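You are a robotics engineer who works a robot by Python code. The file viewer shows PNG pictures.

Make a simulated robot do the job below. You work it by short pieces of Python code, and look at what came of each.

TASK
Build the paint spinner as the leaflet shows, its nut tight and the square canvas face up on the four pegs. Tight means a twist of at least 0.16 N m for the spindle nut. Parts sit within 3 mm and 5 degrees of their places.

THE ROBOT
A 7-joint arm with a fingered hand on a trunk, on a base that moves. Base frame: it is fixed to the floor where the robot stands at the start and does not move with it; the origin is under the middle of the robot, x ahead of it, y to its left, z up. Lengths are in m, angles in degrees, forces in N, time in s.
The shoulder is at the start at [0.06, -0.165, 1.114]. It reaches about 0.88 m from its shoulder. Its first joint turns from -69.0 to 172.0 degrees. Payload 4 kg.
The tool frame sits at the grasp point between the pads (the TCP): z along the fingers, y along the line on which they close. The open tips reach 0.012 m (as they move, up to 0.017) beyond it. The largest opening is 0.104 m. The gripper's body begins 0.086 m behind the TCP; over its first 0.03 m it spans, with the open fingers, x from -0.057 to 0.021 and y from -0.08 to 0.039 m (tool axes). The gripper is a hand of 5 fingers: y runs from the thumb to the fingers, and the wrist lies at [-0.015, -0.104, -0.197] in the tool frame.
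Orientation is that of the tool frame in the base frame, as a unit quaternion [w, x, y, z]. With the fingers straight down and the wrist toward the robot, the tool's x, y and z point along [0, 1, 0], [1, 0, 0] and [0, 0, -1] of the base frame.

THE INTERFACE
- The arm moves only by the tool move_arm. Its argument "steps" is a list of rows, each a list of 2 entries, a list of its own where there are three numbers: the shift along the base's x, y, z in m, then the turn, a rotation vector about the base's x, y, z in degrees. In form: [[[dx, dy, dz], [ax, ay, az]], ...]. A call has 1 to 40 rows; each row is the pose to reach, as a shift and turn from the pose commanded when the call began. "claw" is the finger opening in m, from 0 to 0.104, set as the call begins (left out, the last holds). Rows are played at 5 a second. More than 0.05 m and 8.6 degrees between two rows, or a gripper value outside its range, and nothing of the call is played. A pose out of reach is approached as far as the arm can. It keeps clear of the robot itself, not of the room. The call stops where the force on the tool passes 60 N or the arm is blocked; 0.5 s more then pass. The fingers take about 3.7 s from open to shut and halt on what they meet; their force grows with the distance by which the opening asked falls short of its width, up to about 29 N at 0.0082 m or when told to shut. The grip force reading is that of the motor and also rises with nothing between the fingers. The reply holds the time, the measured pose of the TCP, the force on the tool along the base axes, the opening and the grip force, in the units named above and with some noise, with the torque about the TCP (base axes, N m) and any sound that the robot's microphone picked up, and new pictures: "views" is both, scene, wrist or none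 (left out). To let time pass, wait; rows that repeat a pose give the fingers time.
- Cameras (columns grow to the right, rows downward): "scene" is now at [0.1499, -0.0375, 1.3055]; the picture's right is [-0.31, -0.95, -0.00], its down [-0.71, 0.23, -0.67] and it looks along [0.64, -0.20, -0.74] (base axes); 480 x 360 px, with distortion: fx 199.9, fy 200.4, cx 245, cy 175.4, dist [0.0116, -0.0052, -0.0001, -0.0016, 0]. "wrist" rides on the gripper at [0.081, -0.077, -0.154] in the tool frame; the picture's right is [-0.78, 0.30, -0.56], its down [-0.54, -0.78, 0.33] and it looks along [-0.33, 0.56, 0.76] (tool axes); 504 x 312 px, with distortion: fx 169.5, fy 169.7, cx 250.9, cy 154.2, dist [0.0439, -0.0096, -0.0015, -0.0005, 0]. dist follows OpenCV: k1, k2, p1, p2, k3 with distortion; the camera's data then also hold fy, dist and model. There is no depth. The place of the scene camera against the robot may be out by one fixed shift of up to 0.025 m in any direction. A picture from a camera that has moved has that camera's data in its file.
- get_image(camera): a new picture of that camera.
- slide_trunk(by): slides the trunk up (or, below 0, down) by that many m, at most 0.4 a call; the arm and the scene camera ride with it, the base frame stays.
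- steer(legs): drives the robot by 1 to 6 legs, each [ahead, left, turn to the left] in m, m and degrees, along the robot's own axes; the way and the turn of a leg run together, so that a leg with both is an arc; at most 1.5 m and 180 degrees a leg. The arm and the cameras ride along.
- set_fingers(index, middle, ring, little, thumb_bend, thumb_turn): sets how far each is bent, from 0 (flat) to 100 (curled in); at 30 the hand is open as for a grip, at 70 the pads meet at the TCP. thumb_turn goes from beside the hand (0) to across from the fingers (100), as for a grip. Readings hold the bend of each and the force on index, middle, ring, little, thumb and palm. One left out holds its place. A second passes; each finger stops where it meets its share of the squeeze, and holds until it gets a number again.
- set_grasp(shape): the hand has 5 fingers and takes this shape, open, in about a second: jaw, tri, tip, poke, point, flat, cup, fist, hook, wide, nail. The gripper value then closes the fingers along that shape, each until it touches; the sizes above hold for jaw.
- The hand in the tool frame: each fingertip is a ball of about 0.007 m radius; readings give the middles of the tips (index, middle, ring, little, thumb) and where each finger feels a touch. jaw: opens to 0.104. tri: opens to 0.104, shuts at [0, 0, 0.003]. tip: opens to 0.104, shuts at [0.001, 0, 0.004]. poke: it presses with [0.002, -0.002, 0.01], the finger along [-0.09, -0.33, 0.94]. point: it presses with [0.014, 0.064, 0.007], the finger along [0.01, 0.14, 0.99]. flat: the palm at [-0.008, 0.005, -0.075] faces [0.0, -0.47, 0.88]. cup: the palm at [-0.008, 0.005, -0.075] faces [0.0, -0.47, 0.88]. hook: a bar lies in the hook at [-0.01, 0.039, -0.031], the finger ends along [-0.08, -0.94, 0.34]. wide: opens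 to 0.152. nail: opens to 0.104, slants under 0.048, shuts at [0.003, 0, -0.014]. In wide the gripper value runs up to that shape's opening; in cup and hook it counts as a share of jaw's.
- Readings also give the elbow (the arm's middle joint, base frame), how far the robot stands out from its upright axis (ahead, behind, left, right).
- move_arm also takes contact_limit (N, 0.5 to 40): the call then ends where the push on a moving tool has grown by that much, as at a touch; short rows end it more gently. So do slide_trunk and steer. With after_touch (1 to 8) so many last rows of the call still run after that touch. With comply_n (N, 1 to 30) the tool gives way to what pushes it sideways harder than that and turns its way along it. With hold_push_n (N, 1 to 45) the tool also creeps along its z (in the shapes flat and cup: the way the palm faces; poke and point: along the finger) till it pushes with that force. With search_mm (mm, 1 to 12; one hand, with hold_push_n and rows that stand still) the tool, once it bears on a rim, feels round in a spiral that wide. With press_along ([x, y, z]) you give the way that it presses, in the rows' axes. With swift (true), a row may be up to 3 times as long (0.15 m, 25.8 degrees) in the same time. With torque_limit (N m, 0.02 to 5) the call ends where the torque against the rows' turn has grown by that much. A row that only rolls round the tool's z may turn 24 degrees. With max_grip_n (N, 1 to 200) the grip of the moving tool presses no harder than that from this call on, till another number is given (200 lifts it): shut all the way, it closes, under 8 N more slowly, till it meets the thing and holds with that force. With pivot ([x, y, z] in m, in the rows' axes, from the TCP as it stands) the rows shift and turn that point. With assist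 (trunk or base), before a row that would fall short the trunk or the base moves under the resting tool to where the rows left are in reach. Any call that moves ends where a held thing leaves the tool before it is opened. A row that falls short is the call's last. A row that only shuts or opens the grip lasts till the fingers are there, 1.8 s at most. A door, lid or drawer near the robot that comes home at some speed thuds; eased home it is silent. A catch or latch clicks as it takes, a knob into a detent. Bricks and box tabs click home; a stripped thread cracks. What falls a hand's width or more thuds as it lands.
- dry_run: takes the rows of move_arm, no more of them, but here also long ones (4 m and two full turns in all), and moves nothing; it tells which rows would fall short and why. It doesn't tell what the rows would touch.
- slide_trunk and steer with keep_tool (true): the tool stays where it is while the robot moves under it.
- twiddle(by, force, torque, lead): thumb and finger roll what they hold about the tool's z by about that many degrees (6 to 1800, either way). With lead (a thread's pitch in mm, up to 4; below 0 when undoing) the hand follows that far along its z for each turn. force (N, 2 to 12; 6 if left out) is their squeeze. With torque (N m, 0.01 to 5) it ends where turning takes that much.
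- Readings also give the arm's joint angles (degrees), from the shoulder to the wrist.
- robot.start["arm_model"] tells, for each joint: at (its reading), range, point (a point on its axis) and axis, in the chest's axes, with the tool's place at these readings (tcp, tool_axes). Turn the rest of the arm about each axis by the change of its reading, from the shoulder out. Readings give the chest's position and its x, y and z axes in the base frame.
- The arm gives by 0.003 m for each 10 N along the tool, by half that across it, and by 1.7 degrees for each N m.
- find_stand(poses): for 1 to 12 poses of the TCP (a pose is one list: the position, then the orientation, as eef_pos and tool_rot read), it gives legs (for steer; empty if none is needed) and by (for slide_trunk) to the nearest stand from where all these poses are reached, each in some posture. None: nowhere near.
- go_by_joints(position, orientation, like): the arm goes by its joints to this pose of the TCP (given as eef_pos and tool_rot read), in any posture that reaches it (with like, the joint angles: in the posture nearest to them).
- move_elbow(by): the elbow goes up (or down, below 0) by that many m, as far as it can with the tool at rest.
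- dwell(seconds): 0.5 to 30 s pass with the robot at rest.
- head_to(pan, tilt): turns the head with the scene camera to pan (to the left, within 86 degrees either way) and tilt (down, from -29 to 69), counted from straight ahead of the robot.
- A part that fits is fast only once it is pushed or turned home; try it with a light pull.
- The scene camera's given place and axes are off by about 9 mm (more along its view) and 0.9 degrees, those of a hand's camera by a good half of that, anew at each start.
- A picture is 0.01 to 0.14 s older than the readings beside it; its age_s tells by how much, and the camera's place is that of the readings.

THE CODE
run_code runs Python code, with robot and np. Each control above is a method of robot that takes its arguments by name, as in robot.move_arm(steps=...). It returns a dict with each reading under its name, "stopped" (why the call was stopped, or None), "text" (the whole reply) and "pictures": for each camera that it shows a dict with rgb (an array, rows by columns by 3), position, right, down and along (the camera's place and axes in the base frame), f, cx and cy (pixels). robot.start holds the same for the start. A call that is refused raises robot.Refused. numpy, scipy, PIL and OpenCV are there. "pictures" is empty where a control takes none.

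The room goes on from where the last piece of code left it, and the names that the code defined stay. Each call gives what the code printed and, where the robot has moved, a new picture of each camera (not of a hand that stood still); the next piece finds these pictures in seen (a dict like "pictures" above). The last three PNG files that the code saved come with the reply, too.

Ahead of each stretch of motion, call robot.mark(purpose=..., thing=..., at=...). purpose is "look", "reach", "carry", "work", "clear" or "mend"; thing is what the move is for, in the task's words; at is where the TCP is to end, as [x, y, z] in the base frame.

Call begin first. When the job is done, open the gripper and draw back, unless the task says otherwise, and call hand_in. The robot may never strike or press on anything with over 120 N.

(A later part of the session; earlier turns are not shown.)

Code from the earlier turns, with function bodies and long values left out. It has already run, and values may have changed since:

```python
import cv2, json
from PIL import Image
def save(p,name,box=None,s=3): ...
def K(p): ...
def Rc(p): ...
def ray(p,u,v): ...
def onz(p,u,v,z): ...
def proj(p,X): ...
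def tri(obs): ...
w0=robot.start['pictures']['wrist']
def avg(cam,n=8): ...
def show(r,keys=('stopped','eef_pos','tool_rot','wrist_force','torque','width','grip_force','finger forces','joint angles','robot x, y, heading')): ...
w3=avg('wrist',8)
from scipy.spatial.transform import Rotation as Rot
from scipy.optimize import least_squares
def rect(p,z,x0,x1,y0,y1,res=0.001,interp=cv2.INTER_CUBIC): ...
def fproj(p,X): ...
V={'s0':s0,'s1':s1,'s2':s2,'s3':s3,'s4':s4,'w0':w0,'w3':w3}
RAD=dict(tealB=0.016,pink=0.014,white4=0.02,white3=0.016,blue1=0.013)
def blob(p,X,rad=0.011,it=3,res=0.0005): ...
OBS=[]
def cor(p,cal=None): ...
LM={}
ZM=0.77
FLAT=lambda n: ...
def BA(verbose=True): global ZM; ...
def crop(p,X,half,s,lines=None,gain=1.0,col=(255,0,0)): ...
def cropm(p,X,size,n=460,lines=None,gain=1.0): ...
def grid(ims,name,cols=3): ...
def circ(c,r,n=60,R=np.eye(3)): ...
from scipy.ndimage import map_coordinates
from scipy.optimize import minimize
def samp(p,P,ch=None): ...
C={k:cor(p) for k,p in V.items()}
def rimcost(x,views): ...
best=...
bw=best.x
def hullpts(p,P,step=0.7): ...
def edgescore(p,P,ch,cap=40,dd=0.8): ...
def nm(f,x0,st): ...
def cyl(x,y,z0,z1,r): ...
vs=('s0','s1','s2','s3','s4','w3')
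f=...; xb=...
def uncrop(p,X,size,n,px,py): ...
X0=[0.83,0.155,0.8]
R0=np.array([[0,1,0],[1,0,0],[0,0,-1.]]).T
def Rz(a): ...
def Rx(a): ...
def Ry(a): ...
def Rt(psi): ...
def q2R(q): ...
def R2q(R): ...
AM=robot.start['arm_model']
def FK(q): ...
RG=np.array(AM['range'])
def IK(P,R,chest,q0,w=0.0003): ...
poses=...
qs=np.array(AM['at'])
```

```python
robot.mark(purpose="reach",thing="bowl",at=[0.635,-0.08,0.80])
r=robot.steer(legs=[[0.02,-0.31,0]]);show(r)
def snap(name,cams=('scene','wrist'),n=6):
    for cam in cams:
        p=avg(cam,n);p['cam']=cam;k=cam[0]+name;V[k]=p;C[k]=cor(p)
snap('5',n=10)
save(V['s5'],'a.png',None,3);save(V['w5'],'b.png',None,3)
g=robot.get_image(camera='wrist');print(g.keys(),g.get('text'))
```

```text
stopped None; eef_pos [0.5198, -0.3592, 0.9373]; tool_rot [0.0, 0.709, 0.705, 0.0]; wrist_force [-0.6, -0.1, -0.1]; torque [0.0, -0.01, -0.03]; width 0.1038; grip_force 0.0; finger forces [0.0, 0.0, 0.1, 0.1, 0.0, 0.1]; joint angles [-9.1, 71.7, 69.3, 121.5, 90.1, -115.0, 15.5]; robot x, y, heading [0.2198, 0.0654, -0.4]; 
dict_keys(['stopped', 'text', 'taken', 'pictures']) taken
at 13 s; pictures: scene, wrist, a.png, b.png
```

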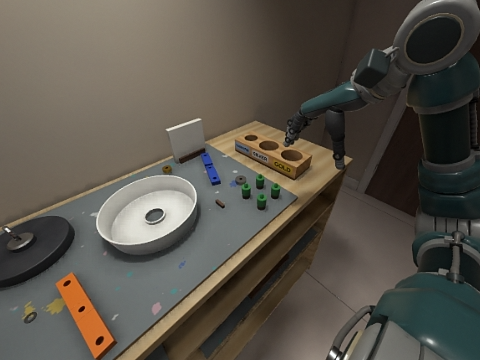

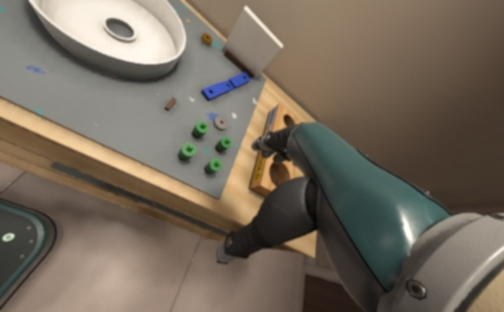

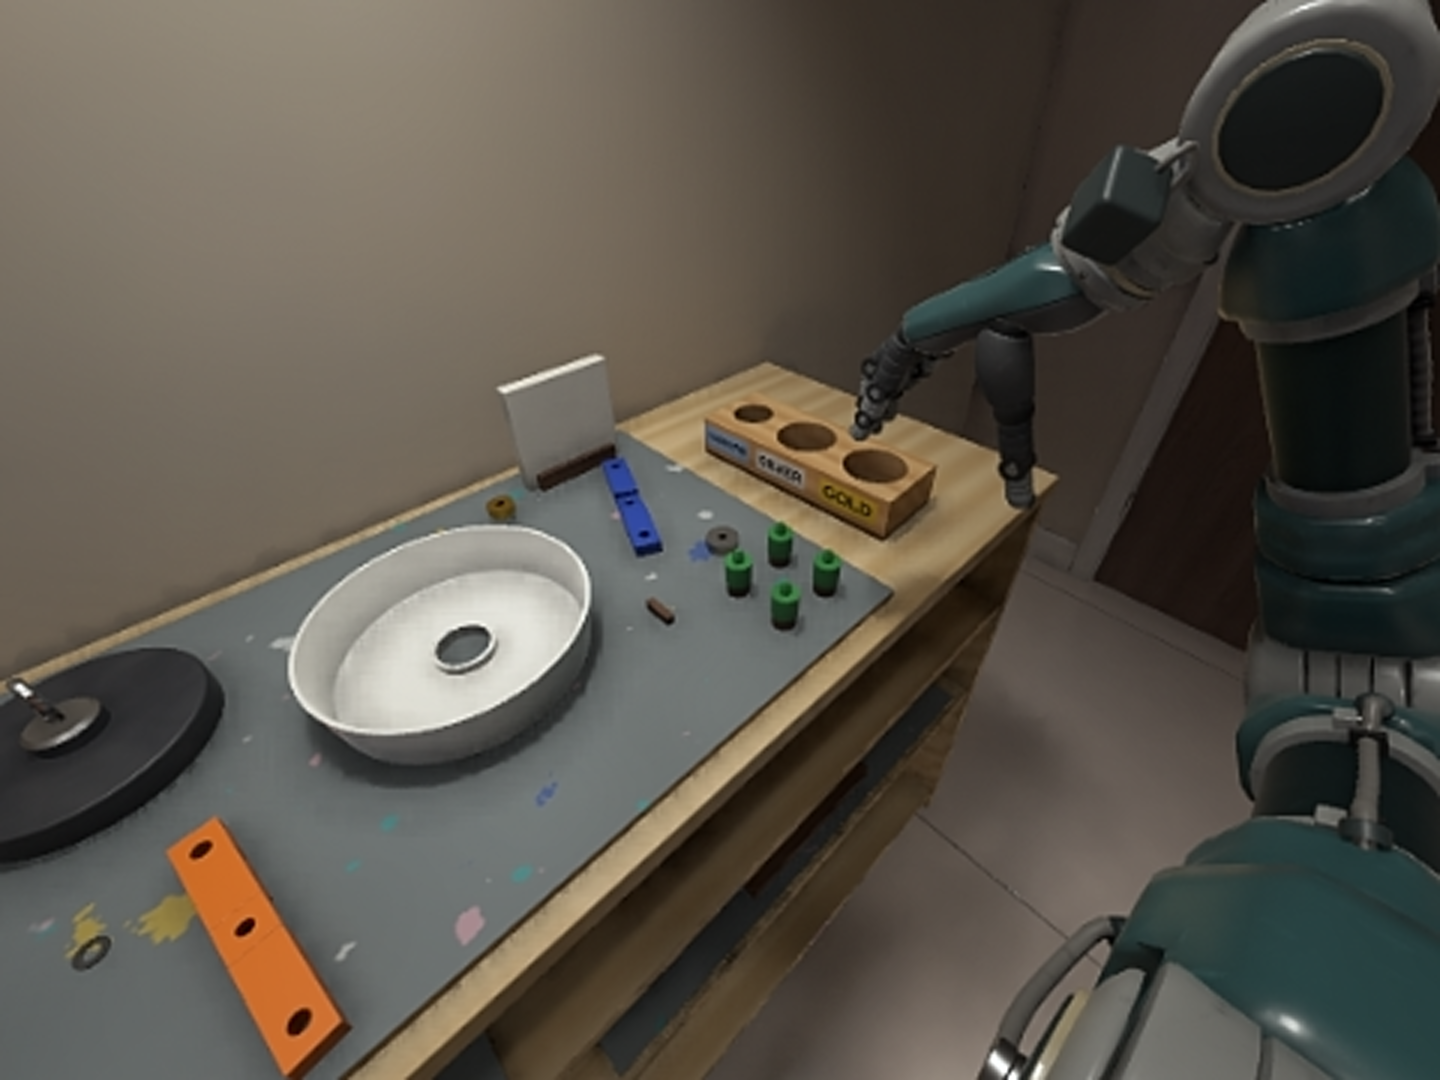

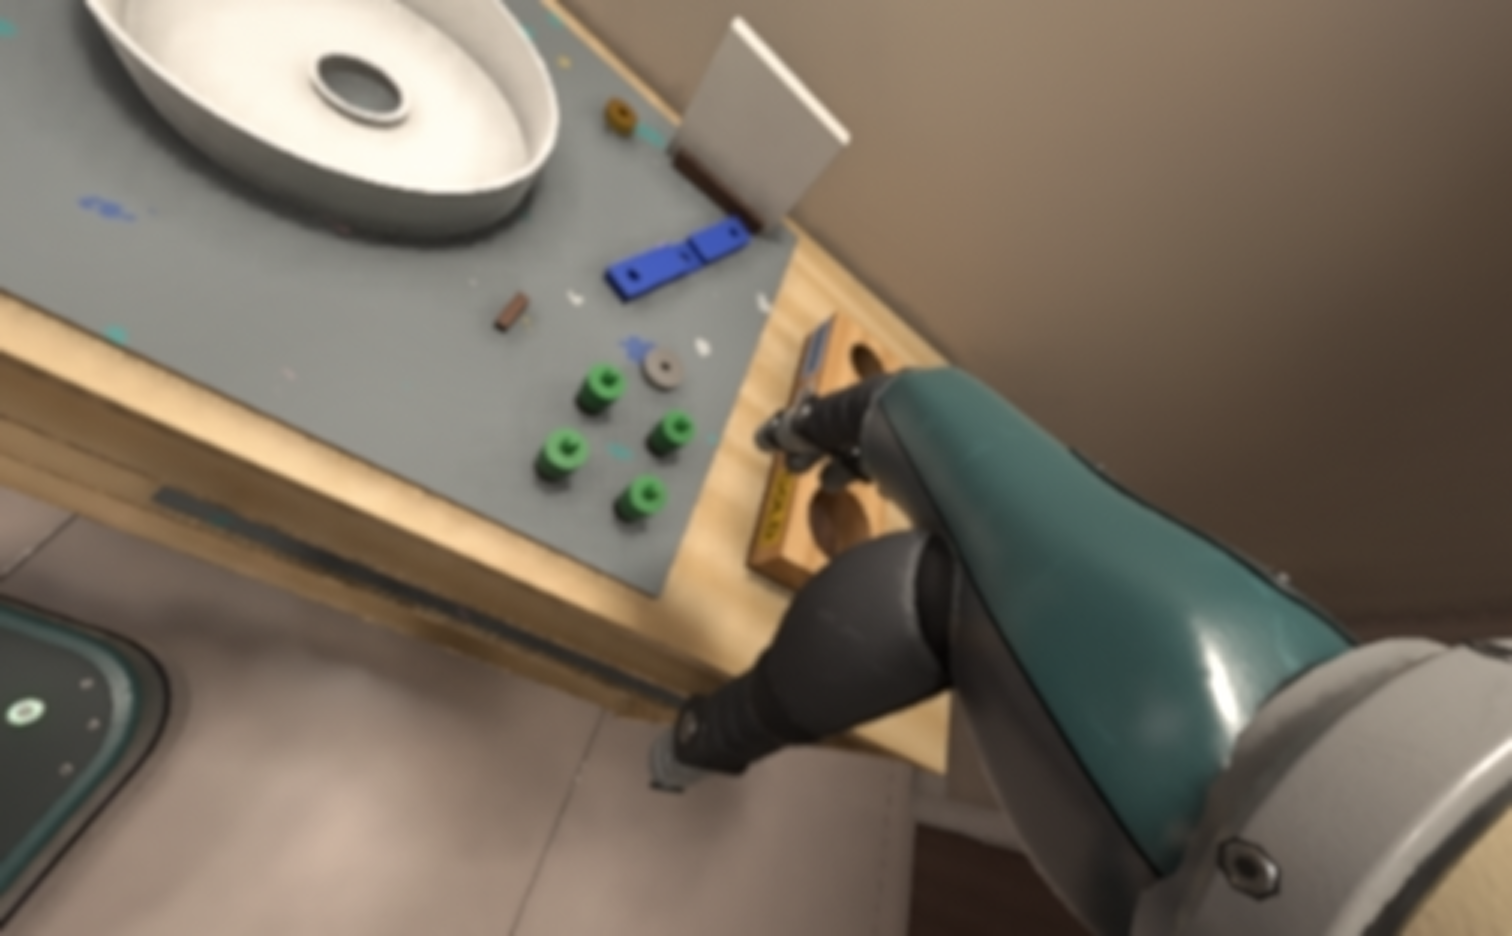

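```python
def radof(n): return RAD.get(n,0.009 if n[1]=='h' and n[0] in 'ob' else 0.011)
OBS=[o for o in OBS if o[1]!='white4' and not(o[0]=='s4' and o[1] in('teal2','pink2'))];LM.pop('white4')
SIG={}
for n in LM:
    cs=[blob(C[k],LM[n],radof(n),1)[1] for k,m,_ in OBS if m==n]; c=np.mean(cs,0);SIG[n]=c
GONE=set()
def newlm(n,k,u,v,rad=None):
    if rad: RAD[n]=rad
    uv,c,rn,X=blob(C[k],onz(C[k],u,v,ZM),radof(n));LM[n]=X;SIG[n]=c;print(n,X,c)
def autoobs(k,tol=0.003,names=None,quiet=False):
    global OBS
    p=cor(V[k]);got=[]
    for n in names or list(LM):
        if n in GONE or n not in SIG: continue
        X=LM[n];uv=fproj(p,X)[0];h,w=p['rgb'].shape[:2]
        if (X-p['position'])@p['along']<0.03 or not(10<uv[0]<w-10 and 10<uv[1]<h-10): continue
        uv2,c,rn,X2=blob(p,X,radof(n))
        if np.isscalar(c): continue
        cs=c@SIG[n]/np.linalg.norm(c)/np.linalg.norm(SIG[n]); m=np.linalg.norm(c)
        if cs>0.85 and m>0.4*np.linalg.norm(SIG[n]) and m>10 and rn<0.12*m and np.linalg.norm(X2-X)<tol:
            OBS=[o for o in OBS if not(o[0]==k and o[1]==n)];OBS.append((k,n,uv2));got.append(n)
    if not quiet: print(k,got)
def recal(v=True):
    BA(v)
    for k in V: C[k]=cor(V[k])
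autoobs('s5',0.005);autoobs('w5',0.005);recal(False)
newlm('teal3','s5',353/3,866/3,0.009);newlm('white5','s5',247/3,739/3,0.007);newlm('white6','s5',250/3,638/3,0.008);newlm('teal4','w5',620/3,452/3,0.010);newlm('spot1','w5',289/3,374/3,0.006);newlm('spot2','w5',474/3,282/3,0.006);newlm('yell1','w5',564/3,63/3,0.009)
newlm('white7','s3',1302/3,597/3,0.022)
for k in V: autoobs(k)
recal()
def hand(r): return np.array(r['eef_pos']),q2R(r['tool_rot'])
def ball(p,c,rad):
    d=c-p['position'];d/=np.linalg.norm(d);a=np.cross(d,[0,0,1.]);a/=np.linalg.norm(a);b=np.cross(d,a)
    return circ(c,rad,30,np.array([a,b,d]).T)
def tips(r): P,R=hand(r); return P+np.array(r['fingertips'])@R.T
T=tips(r)
grid([cropm(C[k],X,0.08,gain=1.8,lines=[ball(C[k],t,0.007) for t in T]) for k in('s5','w5') for X in (T[0],T[4])],'a.png',2)
grid([cropm(C[k],X,sz,gain=1.3) for k in ('s5','w5') for X,sz in (([0.64,-0.32,0.79],0.16),([0.90,-0.25,0.82],0.2),([0.735,-0.079,0.78],0.1))],'b.png')
```

```text
s5 ['bh1', 'bh3', 'blue1', 'oh1', 'oh2', 'oh3', 'pink', 'teal1', 'teal2', 'white2', 'white3']
w5 ['bh3', 'blue1', 'white2', 'white3']
teal3 [0.6254 0.0384 0.7732] [-12.2713  10.1556   9.5725]
white5 [0.7689 0.0669 0.7732] [21.9146 21.343  20.8447]
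white6 [0.878  0.0456 0.7732] [22.7753 22.7729 22.2726]
teal4 [ 0.6193 -0.3238  0.7732] [-21.6454  11.6784   9.8867]
spot1 [ 0.5581 -0.1633  0.7732] [11.6289  5.4876  6.4815]
spot2 [ 0.6689 -0.1908  0.7732] [8.9213 7.7978 7.7695]
yell1 [ 0.9139 -0.1256  0.7732] [29.1831 19.2441 -1.2895]
white7 [0.8482 0.0218 0.7732] [54.4087 52.7876 50.7521]
s0 ['bh1', 'bh3', 'blue1', 'oh1', 'oh2', 'oh3', 'pink', 'teal1', 'white2', 'white3', 'white6']
s1 ['bh1', 'bh3', 'blue1', 'oh1', 'oh2', 'oh3', 'pink', 'teal1', 'teal2', 'white2', 'white3', 'white6', 'spot1']
s2 ['oh1', 'oh2', 'teal3', 'white6', 'white7']
s3 ['oh1', 'oh2', 'white7']
s4 ['blue1', 'oh1', 'oh2', 'oh3', 'teal1', 'teal2', 'white2', 'spot1', 'spot2', 'white7']
w0 ['blue1', 'pink', 'teal1', 'teal2', 'white2', 'white3']
w3 ['blue1', 'oh1', 'oh2', 'oh3', 'teal1', 'teal2', 'teal3']
s5 ['bh1', 'bh3', 'blue1', 'oh1', 'oh2', 'oh3', 'pink', 'teal1', 'teal2', 'white2', 'white3', 'teal3', 'white6', 'spot1', 'spot2']
w5 ['bh3', 'blue1', 'white2', 'white3', 'teal4', 'spot1', 'yell1']
rms 0.12183800127758106 ZM 0.7731332442750215 0.003867223504701012
{'scene': array([ 0.001 , -0.0019,  0.0001, -0.0043,  0.0002,  0.0128, -0.0063, -0.0068, -0.004 ]), 'wrist': array([ 0.0006, -0.0004, -0.0005, -0.0054,  0.0058, -0.0003])}
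sd [0.0006 0.0022 0.0015 0.0009 0.0008 0.0005 0.0038 0.0038 0.0044 0.0038 0.0038 0.0038 0.0012 0.0011 0.0007]
at 13 s; pictures: a.png, b.png
```

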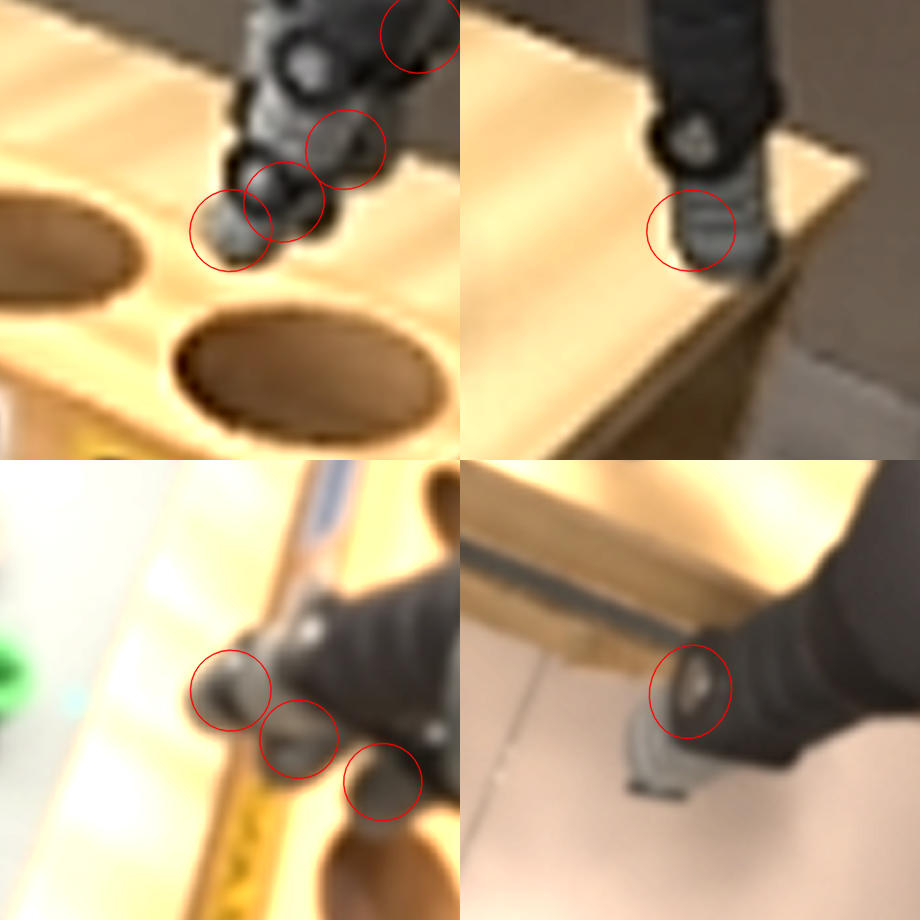

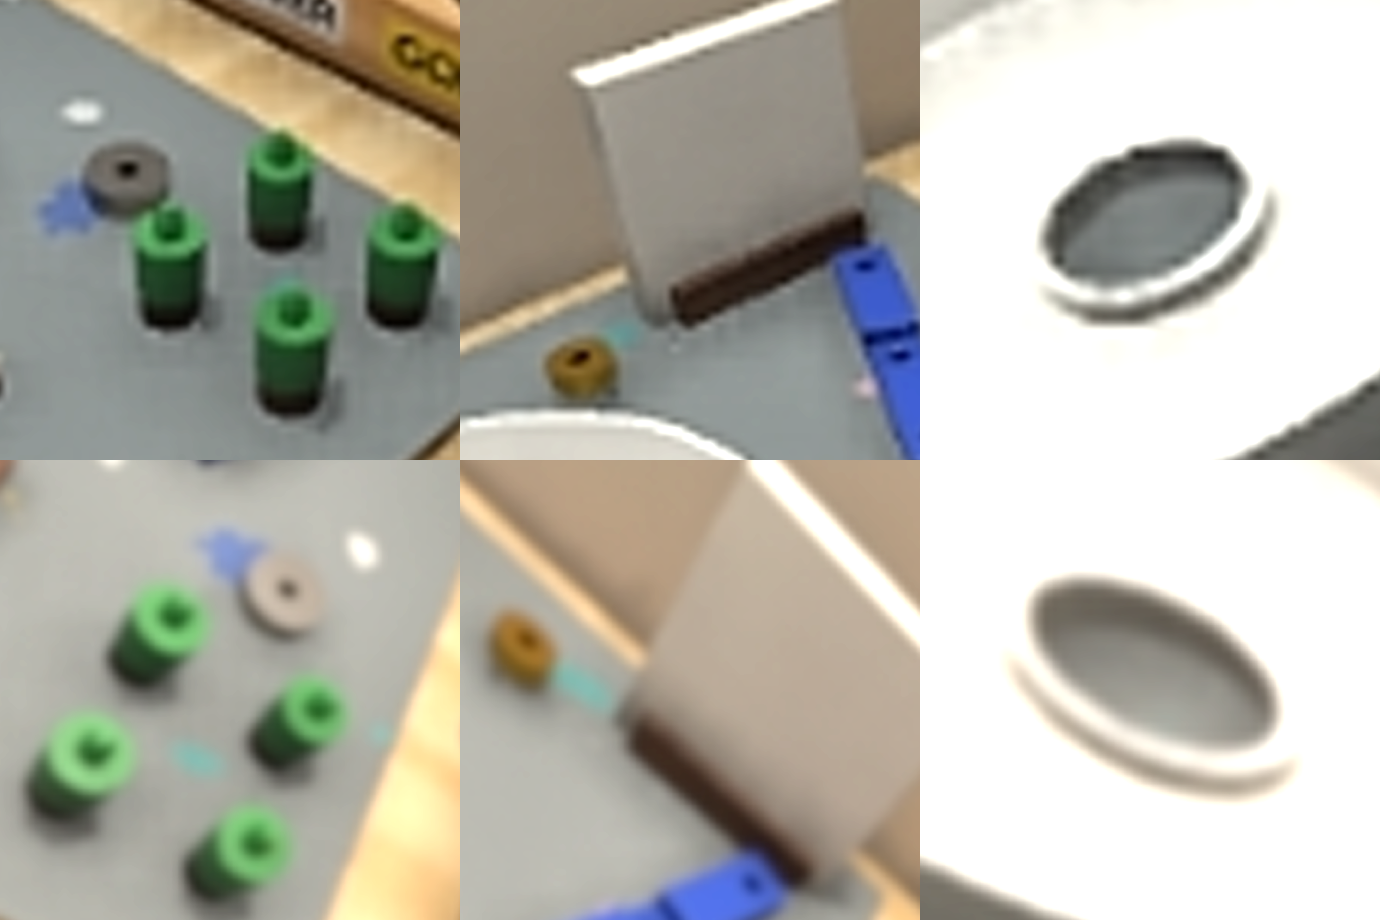

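```python
from scipy.spatial.transform import Slerp
from scipy.ndimage import gaussian_filter1d
def plan(r,wps,v=0.035,w=7.5,blend=0.02,ease=True,tail=0):
    P0,Rr=hand(r);Ps=[P0];Rs=[Rr]
    for P,R in wps: Ps.append(np.array(P,float));Rs.append(Rs[-1] if R is None else R)
    L=[max(np.linalg.norm(Ps[i+1]-Ps[i])/v,np.degrees(Rot.from_matrix(Rs[i+1]@Rs[i].T).magnitude())/w,1e-3) for i in range(len(Ps)-1)]
    S=np.r_[0,np.cumsum(L)];N=2000;s=np.linspace(0,S[-1],N)
    D=np.stack([np.interp(s,S,np.array(Ps)[:,i]) for i in range(3)],1)
    if len(Ps)>2 and blend>0:
        sg=blend/v/S[-1]*N/2;pad=min(int(4*sg)+1,N-1)
        E=np.vstack([2*D[0]-D[pad:0:-1],D,2*D[-1]-D[-2:-pad-2:-1]]);D=gaussian_filter1d(E,sg,axis=0)[pad:-pad]
    n=max(1,int(np.ceil(S[-1]+(1.6 if ease else 0))))
    sp=np.ones(n)
    if ease: sp=np.minimum(np.minimum((np.arange(n)+1)*0.4,(n-np.arange(n))*0.4),1)
    t=np.cumsum(sp)/sp.sum()*S[-1];t[-1]=S[-1]
    sl=Slerp(S,Rot.from_matrix(np.array(Rs)))
    rows=[]
    for ti in t:
        P=np.array([np.interp(ti,s,D[:,i]) for i in range(3)]) if ti<S[-1] else Ps[-1]
        rows.append([(P-P0).tolist(),np.degrees(Rot.from_matrix(sl(ti).as_matrix()@Rr.T).as_rotvec()).tolist()])
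    return rows+[rows[-1]]*tail
LOG=[]
def do(f,**kw):
    global r
    r=f(**kw);LOG.append({k:v for k,v in r.items() if k!='pictures'});show(r,('stopped','eef_pos','wrist_force','torque','width','grip_force','finger forces','joint angles'))
    R=hand(r)[1];print('   psi %.1f'%np.degrees(np.arctan2(R[1,1],R[0,1])),'z',R[:,2],'elbow',r['elbow'])
    return r
def go(wps,v=0.035,w=7.5,blend=0.02,ease=True,tail=0,**kw):
    return do(robot.move_arm,steps=plan(r,wps,v,w,blend,ease,tail),**kw)
Z=[[0,0,0],[0,0,0]]
def stay(n=2,**kw): return do(robot.move_arm,steps=[Z]*n,**kw)
def dirv(a): return np.array([np.cos(np.radians(a)),np.sin(np.radians(a)),0])
bw,_=nm(lambda x:rimcost(x,['s0','s1','s4','s5','w3','w5']),bw,0.002);print(bw)
G=np.r_[bw[:2],0.797]-dirv(35)*0.1025
robot.mark(purpose="reach",thing="bowl",at=G.tolist())
do(robot.slide_trunk,by=0.18,keep_tool=True)
do(robot.head_to,pan=-15,tilt=50)
rows=plan(r,[([G[0],G[1],0.865],Rt(35))]);print(robot.dry_run(steps=rows)['text'])
go([([G[0],G[1],0.865],Rt(35))],claw=0.04)
snap('6')
```

```text
[ 0.7353 -0.0798  0.8236  0.1019]
stopped None; eef_pos [0.5207, -0.3608, 0.9354]; wrist_force [-0.5, 0.0, -0.6]; torque [0.0, -0.03, -0.02]; width 0.1038; grip_force 0.1; finger forces [0.0, 0.1, 0.0, 0.0, 0.0, 0.0]; joint angles [-19.8, 42.2, 61.8, 132.3, 69.0, -102.8, -1.9]; 
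   psi -0.4 z [ 0.      0.0028 -1.    ] elbow [0.2042, -0.3412, 0.8976]
stopped None; eef_pos [0.5208, -0.3608, 0.9359]; wrist_force [0.3, 0.0, -0.1]; torque [0.02, 0.01, 0.02]; width 0.1038; grip_force 0.0; finger forces [0.0, 0.0, 0.0, 0.1, 0.0, 0.0]; joint angles [-19.8, 42.2, 61.9, 132.3, 69.1, -102.8, -1.9]; 
   psi -0.4 z [ 0.      0.0028 -1.    ] elbow [0.2042, -0.3412, 0.8976]
every row is in reach
fingertips at the last pose, as now bent (base frame): [[0.694, -0.099, 0.863], [0.705, -0.112, 0.862], [0.715, -0.126, 0.866], [0.722, -0.14, 0.885], [0.602, -0.171, 0.864]]
stopped None; eef_pos [0.6483, -0.137, 0.8641]; wrist_force [-0.5, 0.1, -2.3]; torque [0.01, -0.03, 0.03]; width 0.0394; grip_force 0.1; finger forces [0.0, 0.0, 0.1, 0.0, 0.0, 0.1]; joint angles [10.1, 51.7, -5.0, 129.7, 61.1, -81.5, 2.4]; 
  >> joints allow a turn about the tool's z of [60.0, -200.0]
   psi 34.9 z [-0.0036 -0.0026 -1.    ] elbow [0.3313, -0.3669, 0.9234]
at 20 s; pictures: scene, wrist
```

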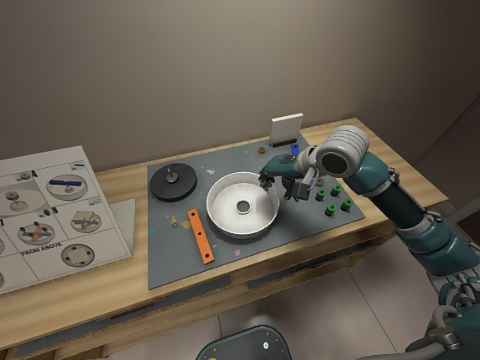

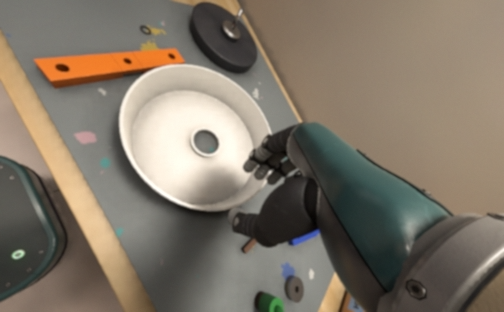

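```python
def orth(R): U,_,Vt=np.linalg.svd(R);return U@Vt
ms=[]
for rr,p in ((robot.start,w0),):
    P,R=hand(rr);print(R.T@(p['position']-P),R.T@Rc(p))
print(r['text'])
for (P,q),p in ((([0.3042,-0.4262,1.1062],[-0.001,0.707,0.707,0.0]),w0),(([0.5046,-0.0402,0.9368],[-0.001,0.707,0.708,0.0]),w3),(([0.5198,-0.3592,0.9373],[0.0,0.709,0.705,0.0]),V['w5']),((r['eef_pos'],r['tool_rot']),V['w6'])):
    R=q2R(q);print(R.T@(p['position']-np.array(P)),Rot.from_matrix(R.T@orth(Rc(p))).as_rotvec(degrees=True))
autoobs('s6',0.005);autoobs('w6',0.005);recal()
grid([cropm(C[k],[bw[0],bw[1],0.8],0.3,690,lines=[circ(bw[:3],bw[3]),circ([bw[0],bw[1],0.782],0.022)]) for k in ('s6','w6')],'a.png',2)
```

```text
[ 0.0822 -0.0785 -0.1531] [[-0.7759 -0.5349 -0.3346]
 [ 0.2954 -0.7765  0.5565]
 [-0.5574  0.333   0.7605]]
time_s: 20.4
eef_pos: [0.6483, -0.137, 0.8641]
tool_rot: [-0.001, 0.463, 0.887, -0.002]
wrist_force: [-0.5, 0.1, -2.3]
torque: [0.01, -0.03, 0.03]
width: 0.0394
grip_force: 0.1
shape: jaw
bend: [55.0, 55.0, 54.0, 54.0, 55.0, 100.0]
finger forces: [0.0, 0.0, 0.1, 0.0, 0.0, 0.1]
fingertips: [[0.0058, 0.0263, 0.0046], [-0.011, 0.0276, 0.004], [-0.0275, 0.0276, -0.0001], [-0.0433, 0.0306, -0.0116], [-0.0003, -0.0288, 0.0029]]
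joint angles: [10.1, 51.7, -5.0, 129.7, 61.1, -81.5, 2.4]
elbow: [0.3313, -0.3669, 0.9234]
joints allow a turn about the tool's z of: [60.0, -200.0]
trunk travel left (down, up): [-0.621, 0.289]
robot x, y, heading: [0.2196, 0.0651, -0.4]
stands out: [0.5, 0.24, 0.24, 0.515]
chest position: [0.2197, 0.0608, 1.1262]
chest axes: [[1.0, -0.0063, -0.0014], [0.0063, 1.0, 0.0031], [0.0014, -0.0031, 1.0]]
head pan, tilt: [-15.1, 49.9]
[ 0.0822 -0.0785 -0.1531] [-38.6618  38.5557 143.6032]
[ 0.0805 -0.077  -0.1528] [-38.4591  38.5096 143.6806]
[ 0.0808 -0.0768 -0.1543] [-38.7138  38.532  143.6621]
[ 0.0801 -0.0763 -0.1543] [-38.5616  38.5479 143.687 ]
s6 ['bh1', 'oh1', 'oh2', 'oh3', 'pink', 'white6', 'yell1', 'white7']
w6 ['oh1', 'oh2', 'oh3', 'pink', 'white3', 'white6']
rms 0.13426867681647034 ZM 0.7731883799324833 0.0045279184814444205
{'scene': array([ 0.0011, -0.0034, -0.001 , -0.0047, -0.0002,  0.0127,  0.0004, -0.0101, -0.0058]), 'wrist': array([ 0.0052, -0.0044,  0.0038, -0.0067,  0.0057, -0.0007])}
sd [0.0006 0.0017 0.0011 0.0008 0.0008 0.0005 0.0005 0.0006 0.0048 0.0025 0.0016 0.0035 0.0009 0.001  0.0007]
at 20 s; pictures: a.png
```

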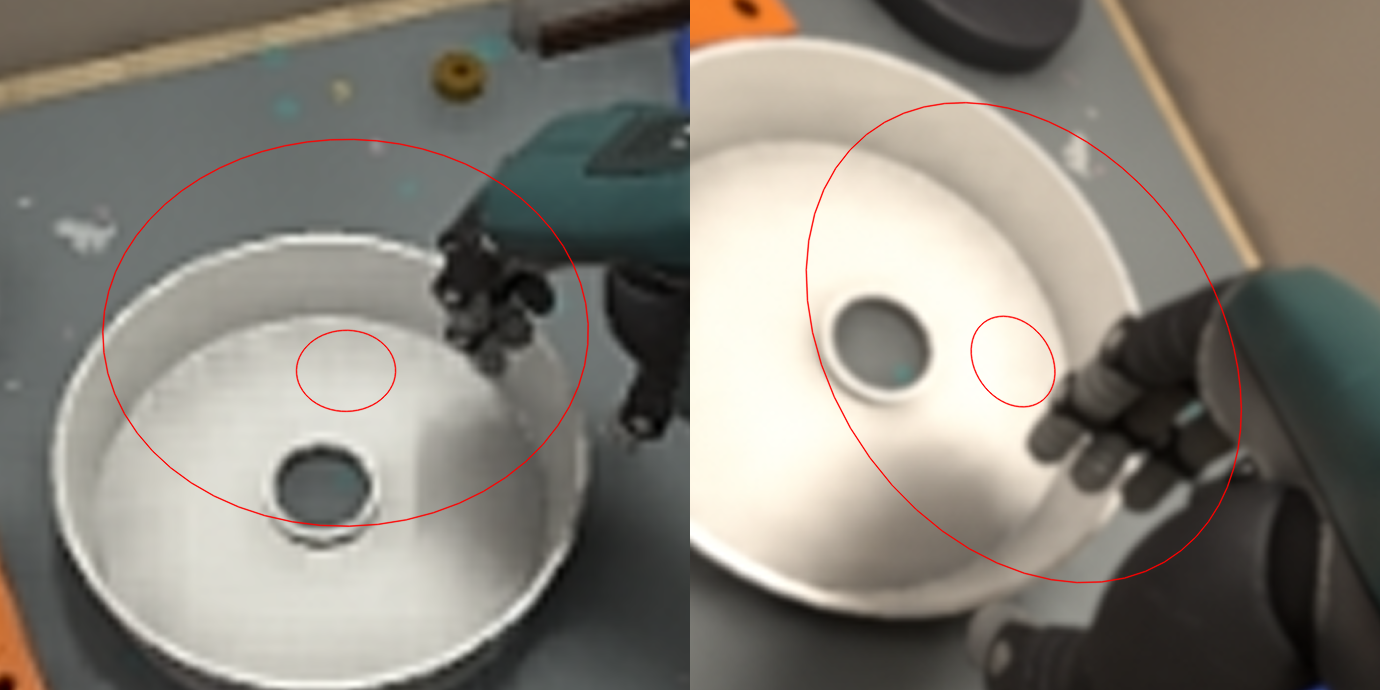

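```python
snap('7')
c0=onz(C['s7'],243,207,0.78);print(c0)
bw0=bw.copy()
bw,f=nm(lambda x:rimcost(x,['s7','w7']),[c0[0],c0[1],0.824,0.102],0.002);print(bw,f)
print(nm(lambda x:rimcost(x,['s6','w6']),bw,0.002))
print(nm(lambda x:rimcost(x,['s0','s1','s4','s5','w3','w5']),bw0,0.002))
ims=[rect(C[k],ZM,0.5,0.98,-0.42,0.28,0.001) for k in ('s1','s7','s5','w7')]
grid(ims,'b.png',2)
grid([cropm(C[k],[bw[0],bw[1],0.8],0.3,690,lines=[circ(bw[:3],bw[3]),circ([bw[0],bw[1],0.782],0.022)]) for k in ('s7','w7')],'a.png',2)
```

```text
[ 0.6778 -0.0537  0.78  ]
[ 0.6788 -0.0532  0.8228  0.1026] -46.820092417332134
(array([ 0.6788, -0.0532,  0.8228,  0.1026]), np.float64(-47.2885802683493))
(array([ 0.7419, -0.0829,  0.8236,  0.1018]), np.float64(-81.38122079413994))
at 20 s; pictures: b.png, a.png
```

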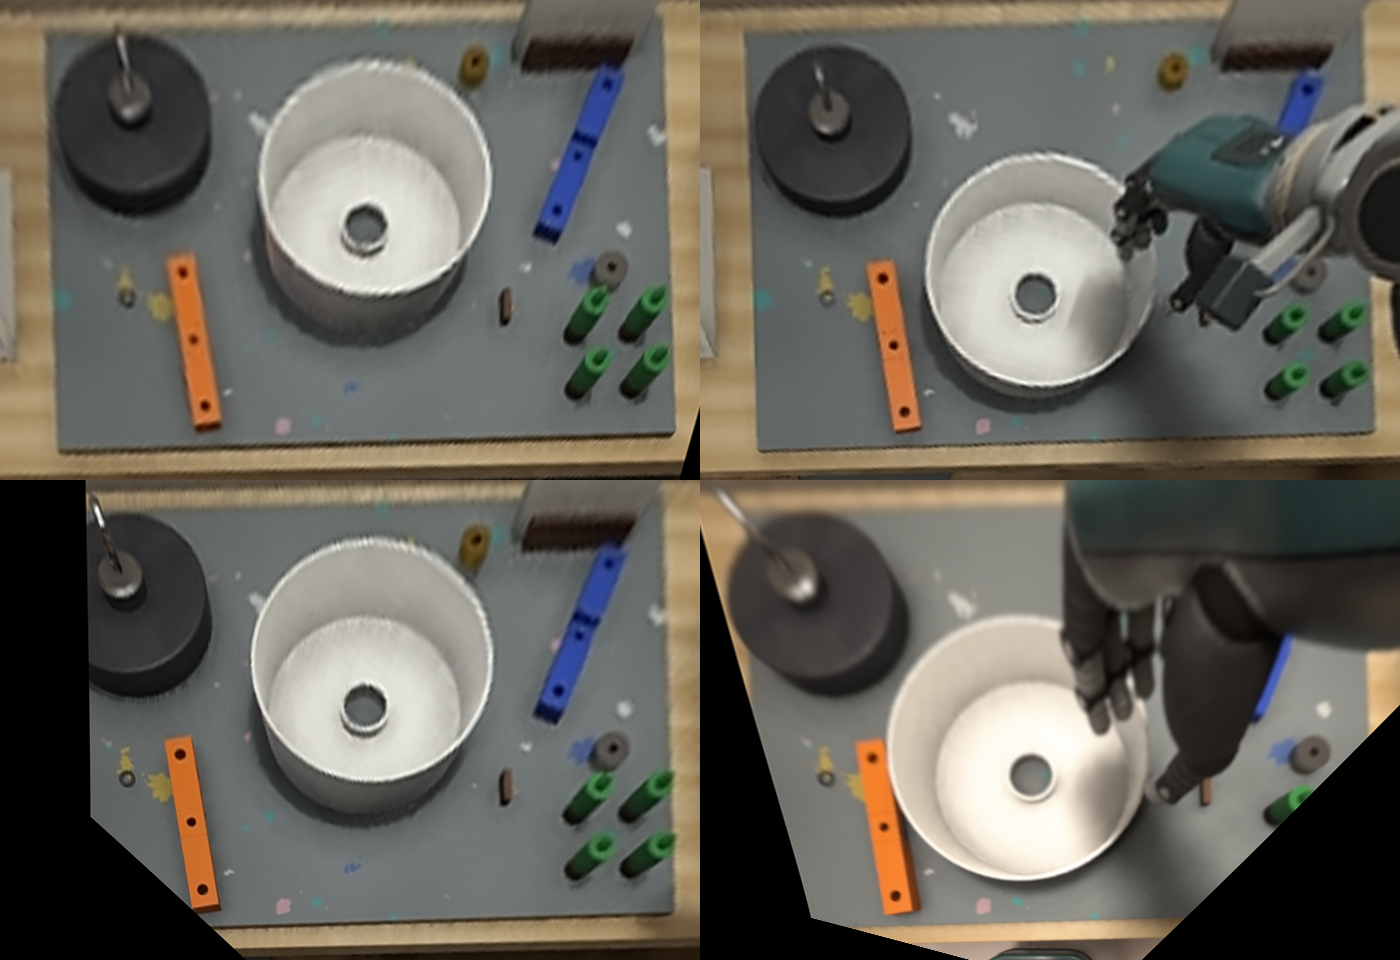

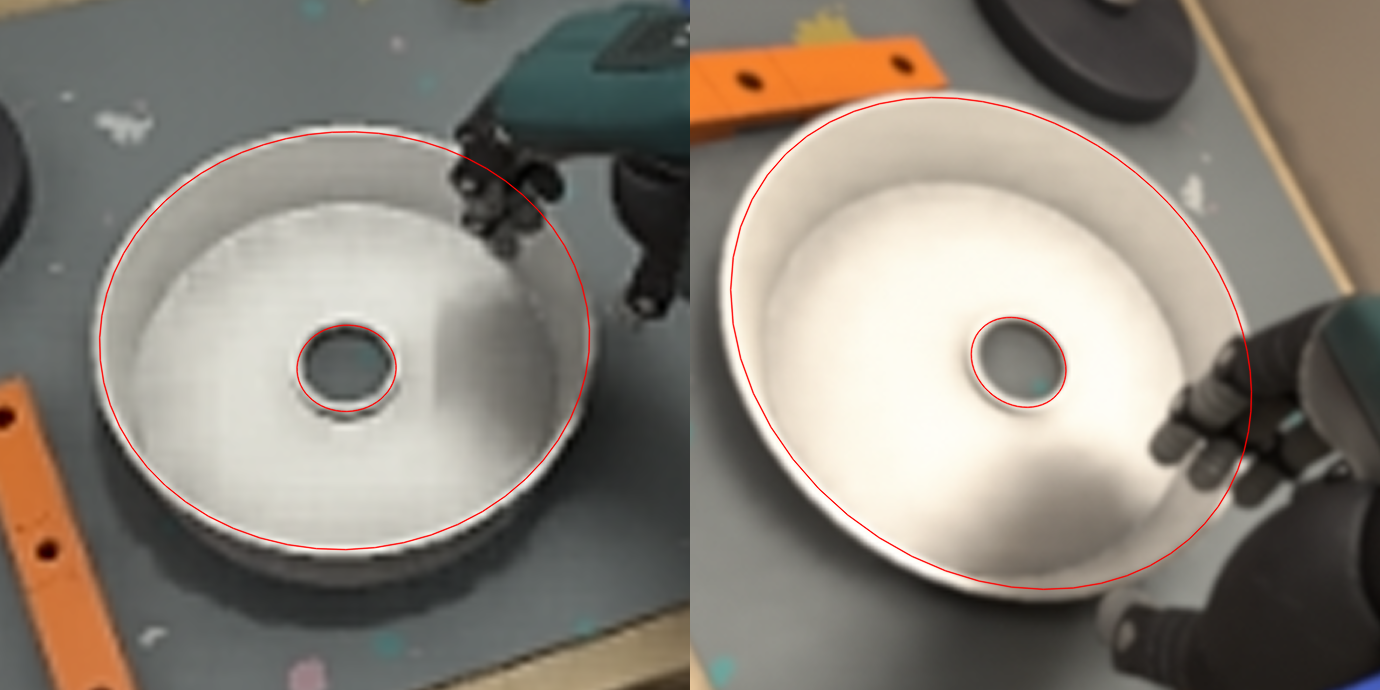

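```python
MT=np.array([0.0809,-0.0771,-0.1537]);MR=Rot.from_rotvec([-38.60,38.536,143.658],degrees=True).as_matrix()
def tcp(p):
    R=orth(Rc(p))@MR.T; return p['position']-R@MT,R
print(tcp(V['w7'])[0])
G=np.r_[bw[:2],0.797]-dirv(55)*0.1035
robot.mark(purpose="reach",thing="bowl",at=G.tolist())
go([([G[0],G[1],0.848],Rt(55)),(G,None)],v=0.02,w=6,blend=0.01)
snap('8');print(tcp(V['w8'])[0],G)
print(nm(lambda x:rimcost(x,['s8','w8']),bw,0.002))
```

```text
[ 0.6494 -0.1371  0.8646]
stopped None; eef_pos [0.6211, -0.1379, 0.799]; wrist_force [0.3, -0.2, -0.2]; torque [-0.02, 0.02, -0.02]; width 0.0394; grip_force 0.0; finger forces [0.0, 0.0, 0.0, 0.1, 0.0, 0.1]; joint angles [-0.4, 52.2, -4.0, 124.0, 70.8, -73.2, -25.5]; 
  >> joints allow a turn about the tool's z of [100.0, -190.0]
   psi 55.1 z [ 0.0006  0.0019 -1.    ] elbow [0.2945, -0.3688, 0.9159]
[ 0.6215 -0.1373  0.7992] [ 0.6194 -0.138   0.797 ]
(array([ 0.6789, -0.0532,  0.8222,  0.1028]), np.float64(-41.07742467703915))
at 22 s; pictures: scene, wrist
```

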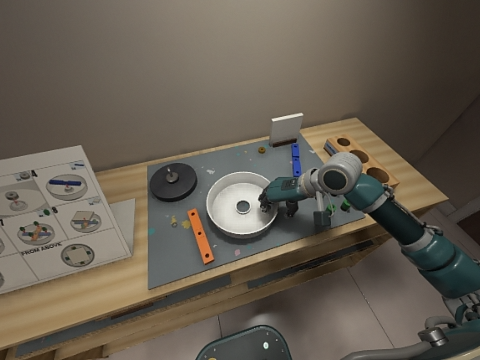

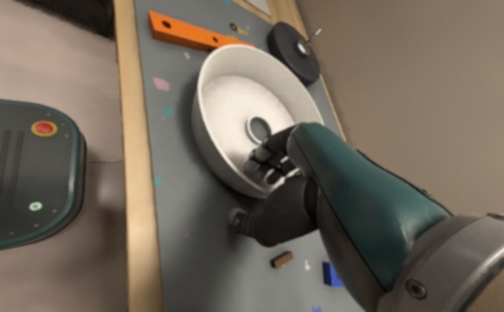

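```python
stay(2,claw=0.0)
print(r['text'])
```

```text
stopped None; eef_pos [0.6207, -0.1378, 0.7991]; wrist_force [-1.3, 0.0, 0.4]; torque [0.06, -0.06, 0.11]; width 0.0014; grip_force 29.1; finger forces [13.2, 8.2, 2.2, 0.1, 24.4, 0.1]; joint angles [-0.5, 52.2, -4.0, 124.0, 70.9, -73.2, -25.7]; 
  >> mean force [0.36, 0.65, 0.12]
  >> touch [[0.004, 0.0017, 0.0036], [-0.0113, 0.0036, 0.0043], [-0.0292, 0.0056, 0.0009], None, [0.0008, -0.0009, 0.0006]]
  >> joints allow a turn about the tool's z of [100.0, -190.0]
   psi 55.1 z [ 0.0044  0.0007 -1.    ] elbow [0.2948, -0.3702, 0.9165]
time_s: 24.5
eef_pos: [0.6207, -0.1378, 0.7991]
tool_rot: [0.002, 0.3, 0.954, 0.001]
wrist_force: [-1.3, 0.0, 0.4]
mean force: [0.36, 0.65, 0.12]
torque: [0.06, -0.06, 0.11]
width: 0.0014
grip_force: 29.1
shape: jaw
bend: [70.0, 70.0, 68.0, 65.0, 70.0, 100.0]
finger forces: [13.2, 8.2, 2.2, 0.1, 24.4, 0.1]
fingertips: [[0.0042, 0.0055, 0.0034], [-0.0114, 0.0081, 0.0033], [-0.0268, 0.011, -0.0005], [-0.0432, 0.0158, -0.0123], [0.0005, -0.006, 0.0019]]
touch: [[0.004, 0.0017, 0.0036], [-0.0113, 0.0036, 0.0043], [-0.0292, 0.0056, 0.0009], -, [0.0008, -0.0009, 0.0006]]
joint angles: [-0.5, 52.2, -4.0, 124.0, 70.9, -73.2, -25.7]
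elbow: [0.2948, -0.3702, 0.9165]
joints allow a turn about the tool's z of: [100.0, -190.0]
trunk travel left (down, up): [-0.621, 0.289]
robot x, y, heading: [0.2196, 0.0651, -0.4]
stands out: [0.471, 0.24, 0.24, 0.516]
chest position: [0.2198, 0.0619, 1.1252]
chest axes: [[1.0, -0.0065, -0.0011], [0.0065, 1.0, 0.0032], [0.0011, -0.0032, 1.0]]
head pan, tilt: [-15.1, 49.9]
at 25 s; pictures: scene, wrist
```

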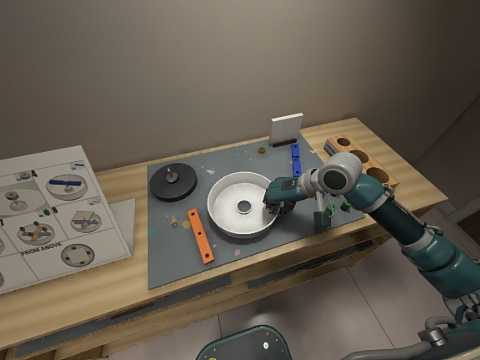

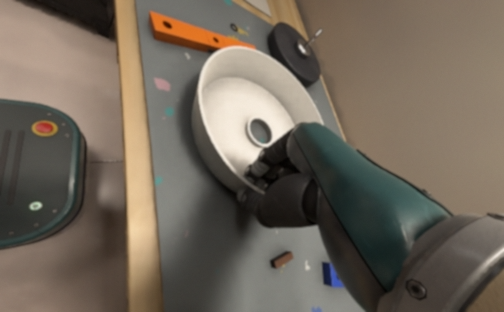

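```python
vs=('s0','s1','s2','s3','s4','w3','s7','w7')
xb,f=nm(lambda x:-sum(edgescore(C[k],cyl(x[0],x[1],ZM,x[2],x[3]),[-.33,-.33,-.33],80) for k in vs),[0.835,0.143,0.797,0.075],0.002);print(xb,f)
robot.mark(purpose="carry",thing="bowl",at=(np.r_[xb[:2],0.823]-dirv(60)*0.1035).tolist())
P=hand(r)[0]
go([(P+[0,0,0.03],None),(P+[0.015,0.02,0.085],None)],v=0.014)
snap('9')
def rim3(x,views,rad=0.1027):
    R=Rot.from_rotvec([x[3]*10,x[4]*10,0]).as_matrix();s=0
    for k in views:
        a=samp(C[k],circ(x[:3],rad,160,R)); b=samp(C[k],circ(x[:3],rad+0.006,160,R)); c=samp(C[k],circ(x[:3],rad-0.006,160,R))
        s+=np.minimum(a-b,a-c).clip(-10,50).mean()
    return -s
save(V['s9'],'a.png',(140,100,340,260),6);save(V['w9'],'b.png',(120,0,400,250),4)
```

```text
[0.8355 0.1424 0.7981 0.0738] -289.5511223517764
stopped None; eef_pos [0.6366, -0.1198, 0.8834]; wrist_force [0.4, 0.9, -1.8]; torque [-0.05, 0.09, 0.04]; width 0.0013; grip_force 29.3; finger forces [18.1, 6.2, 1.8, 1.1, 27.0, 0.0]; joint angles [16.7, 53.4, -8.1, 127.0, 76.2, -83.3, -14.7]; 
  >> touch [[0.0066, 0.0051, 0.0029], [-0.0102, 0.0031, 0.0027], [-0.0286, 0.0026, -0.0018], [-0.0427, 0.0088, -0.0146], [0.001, 0.0013, 0.0017]]
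  >> joints allow a turn about the tool's z of [80.0, -180.0]
   psi 55.2 z [ 0.0013 -0.0025 -1.    ] elbow [0.356, -0.3704, 0.9354]
at 27 s; pictures: scene, wrist, a.png, b.png
```

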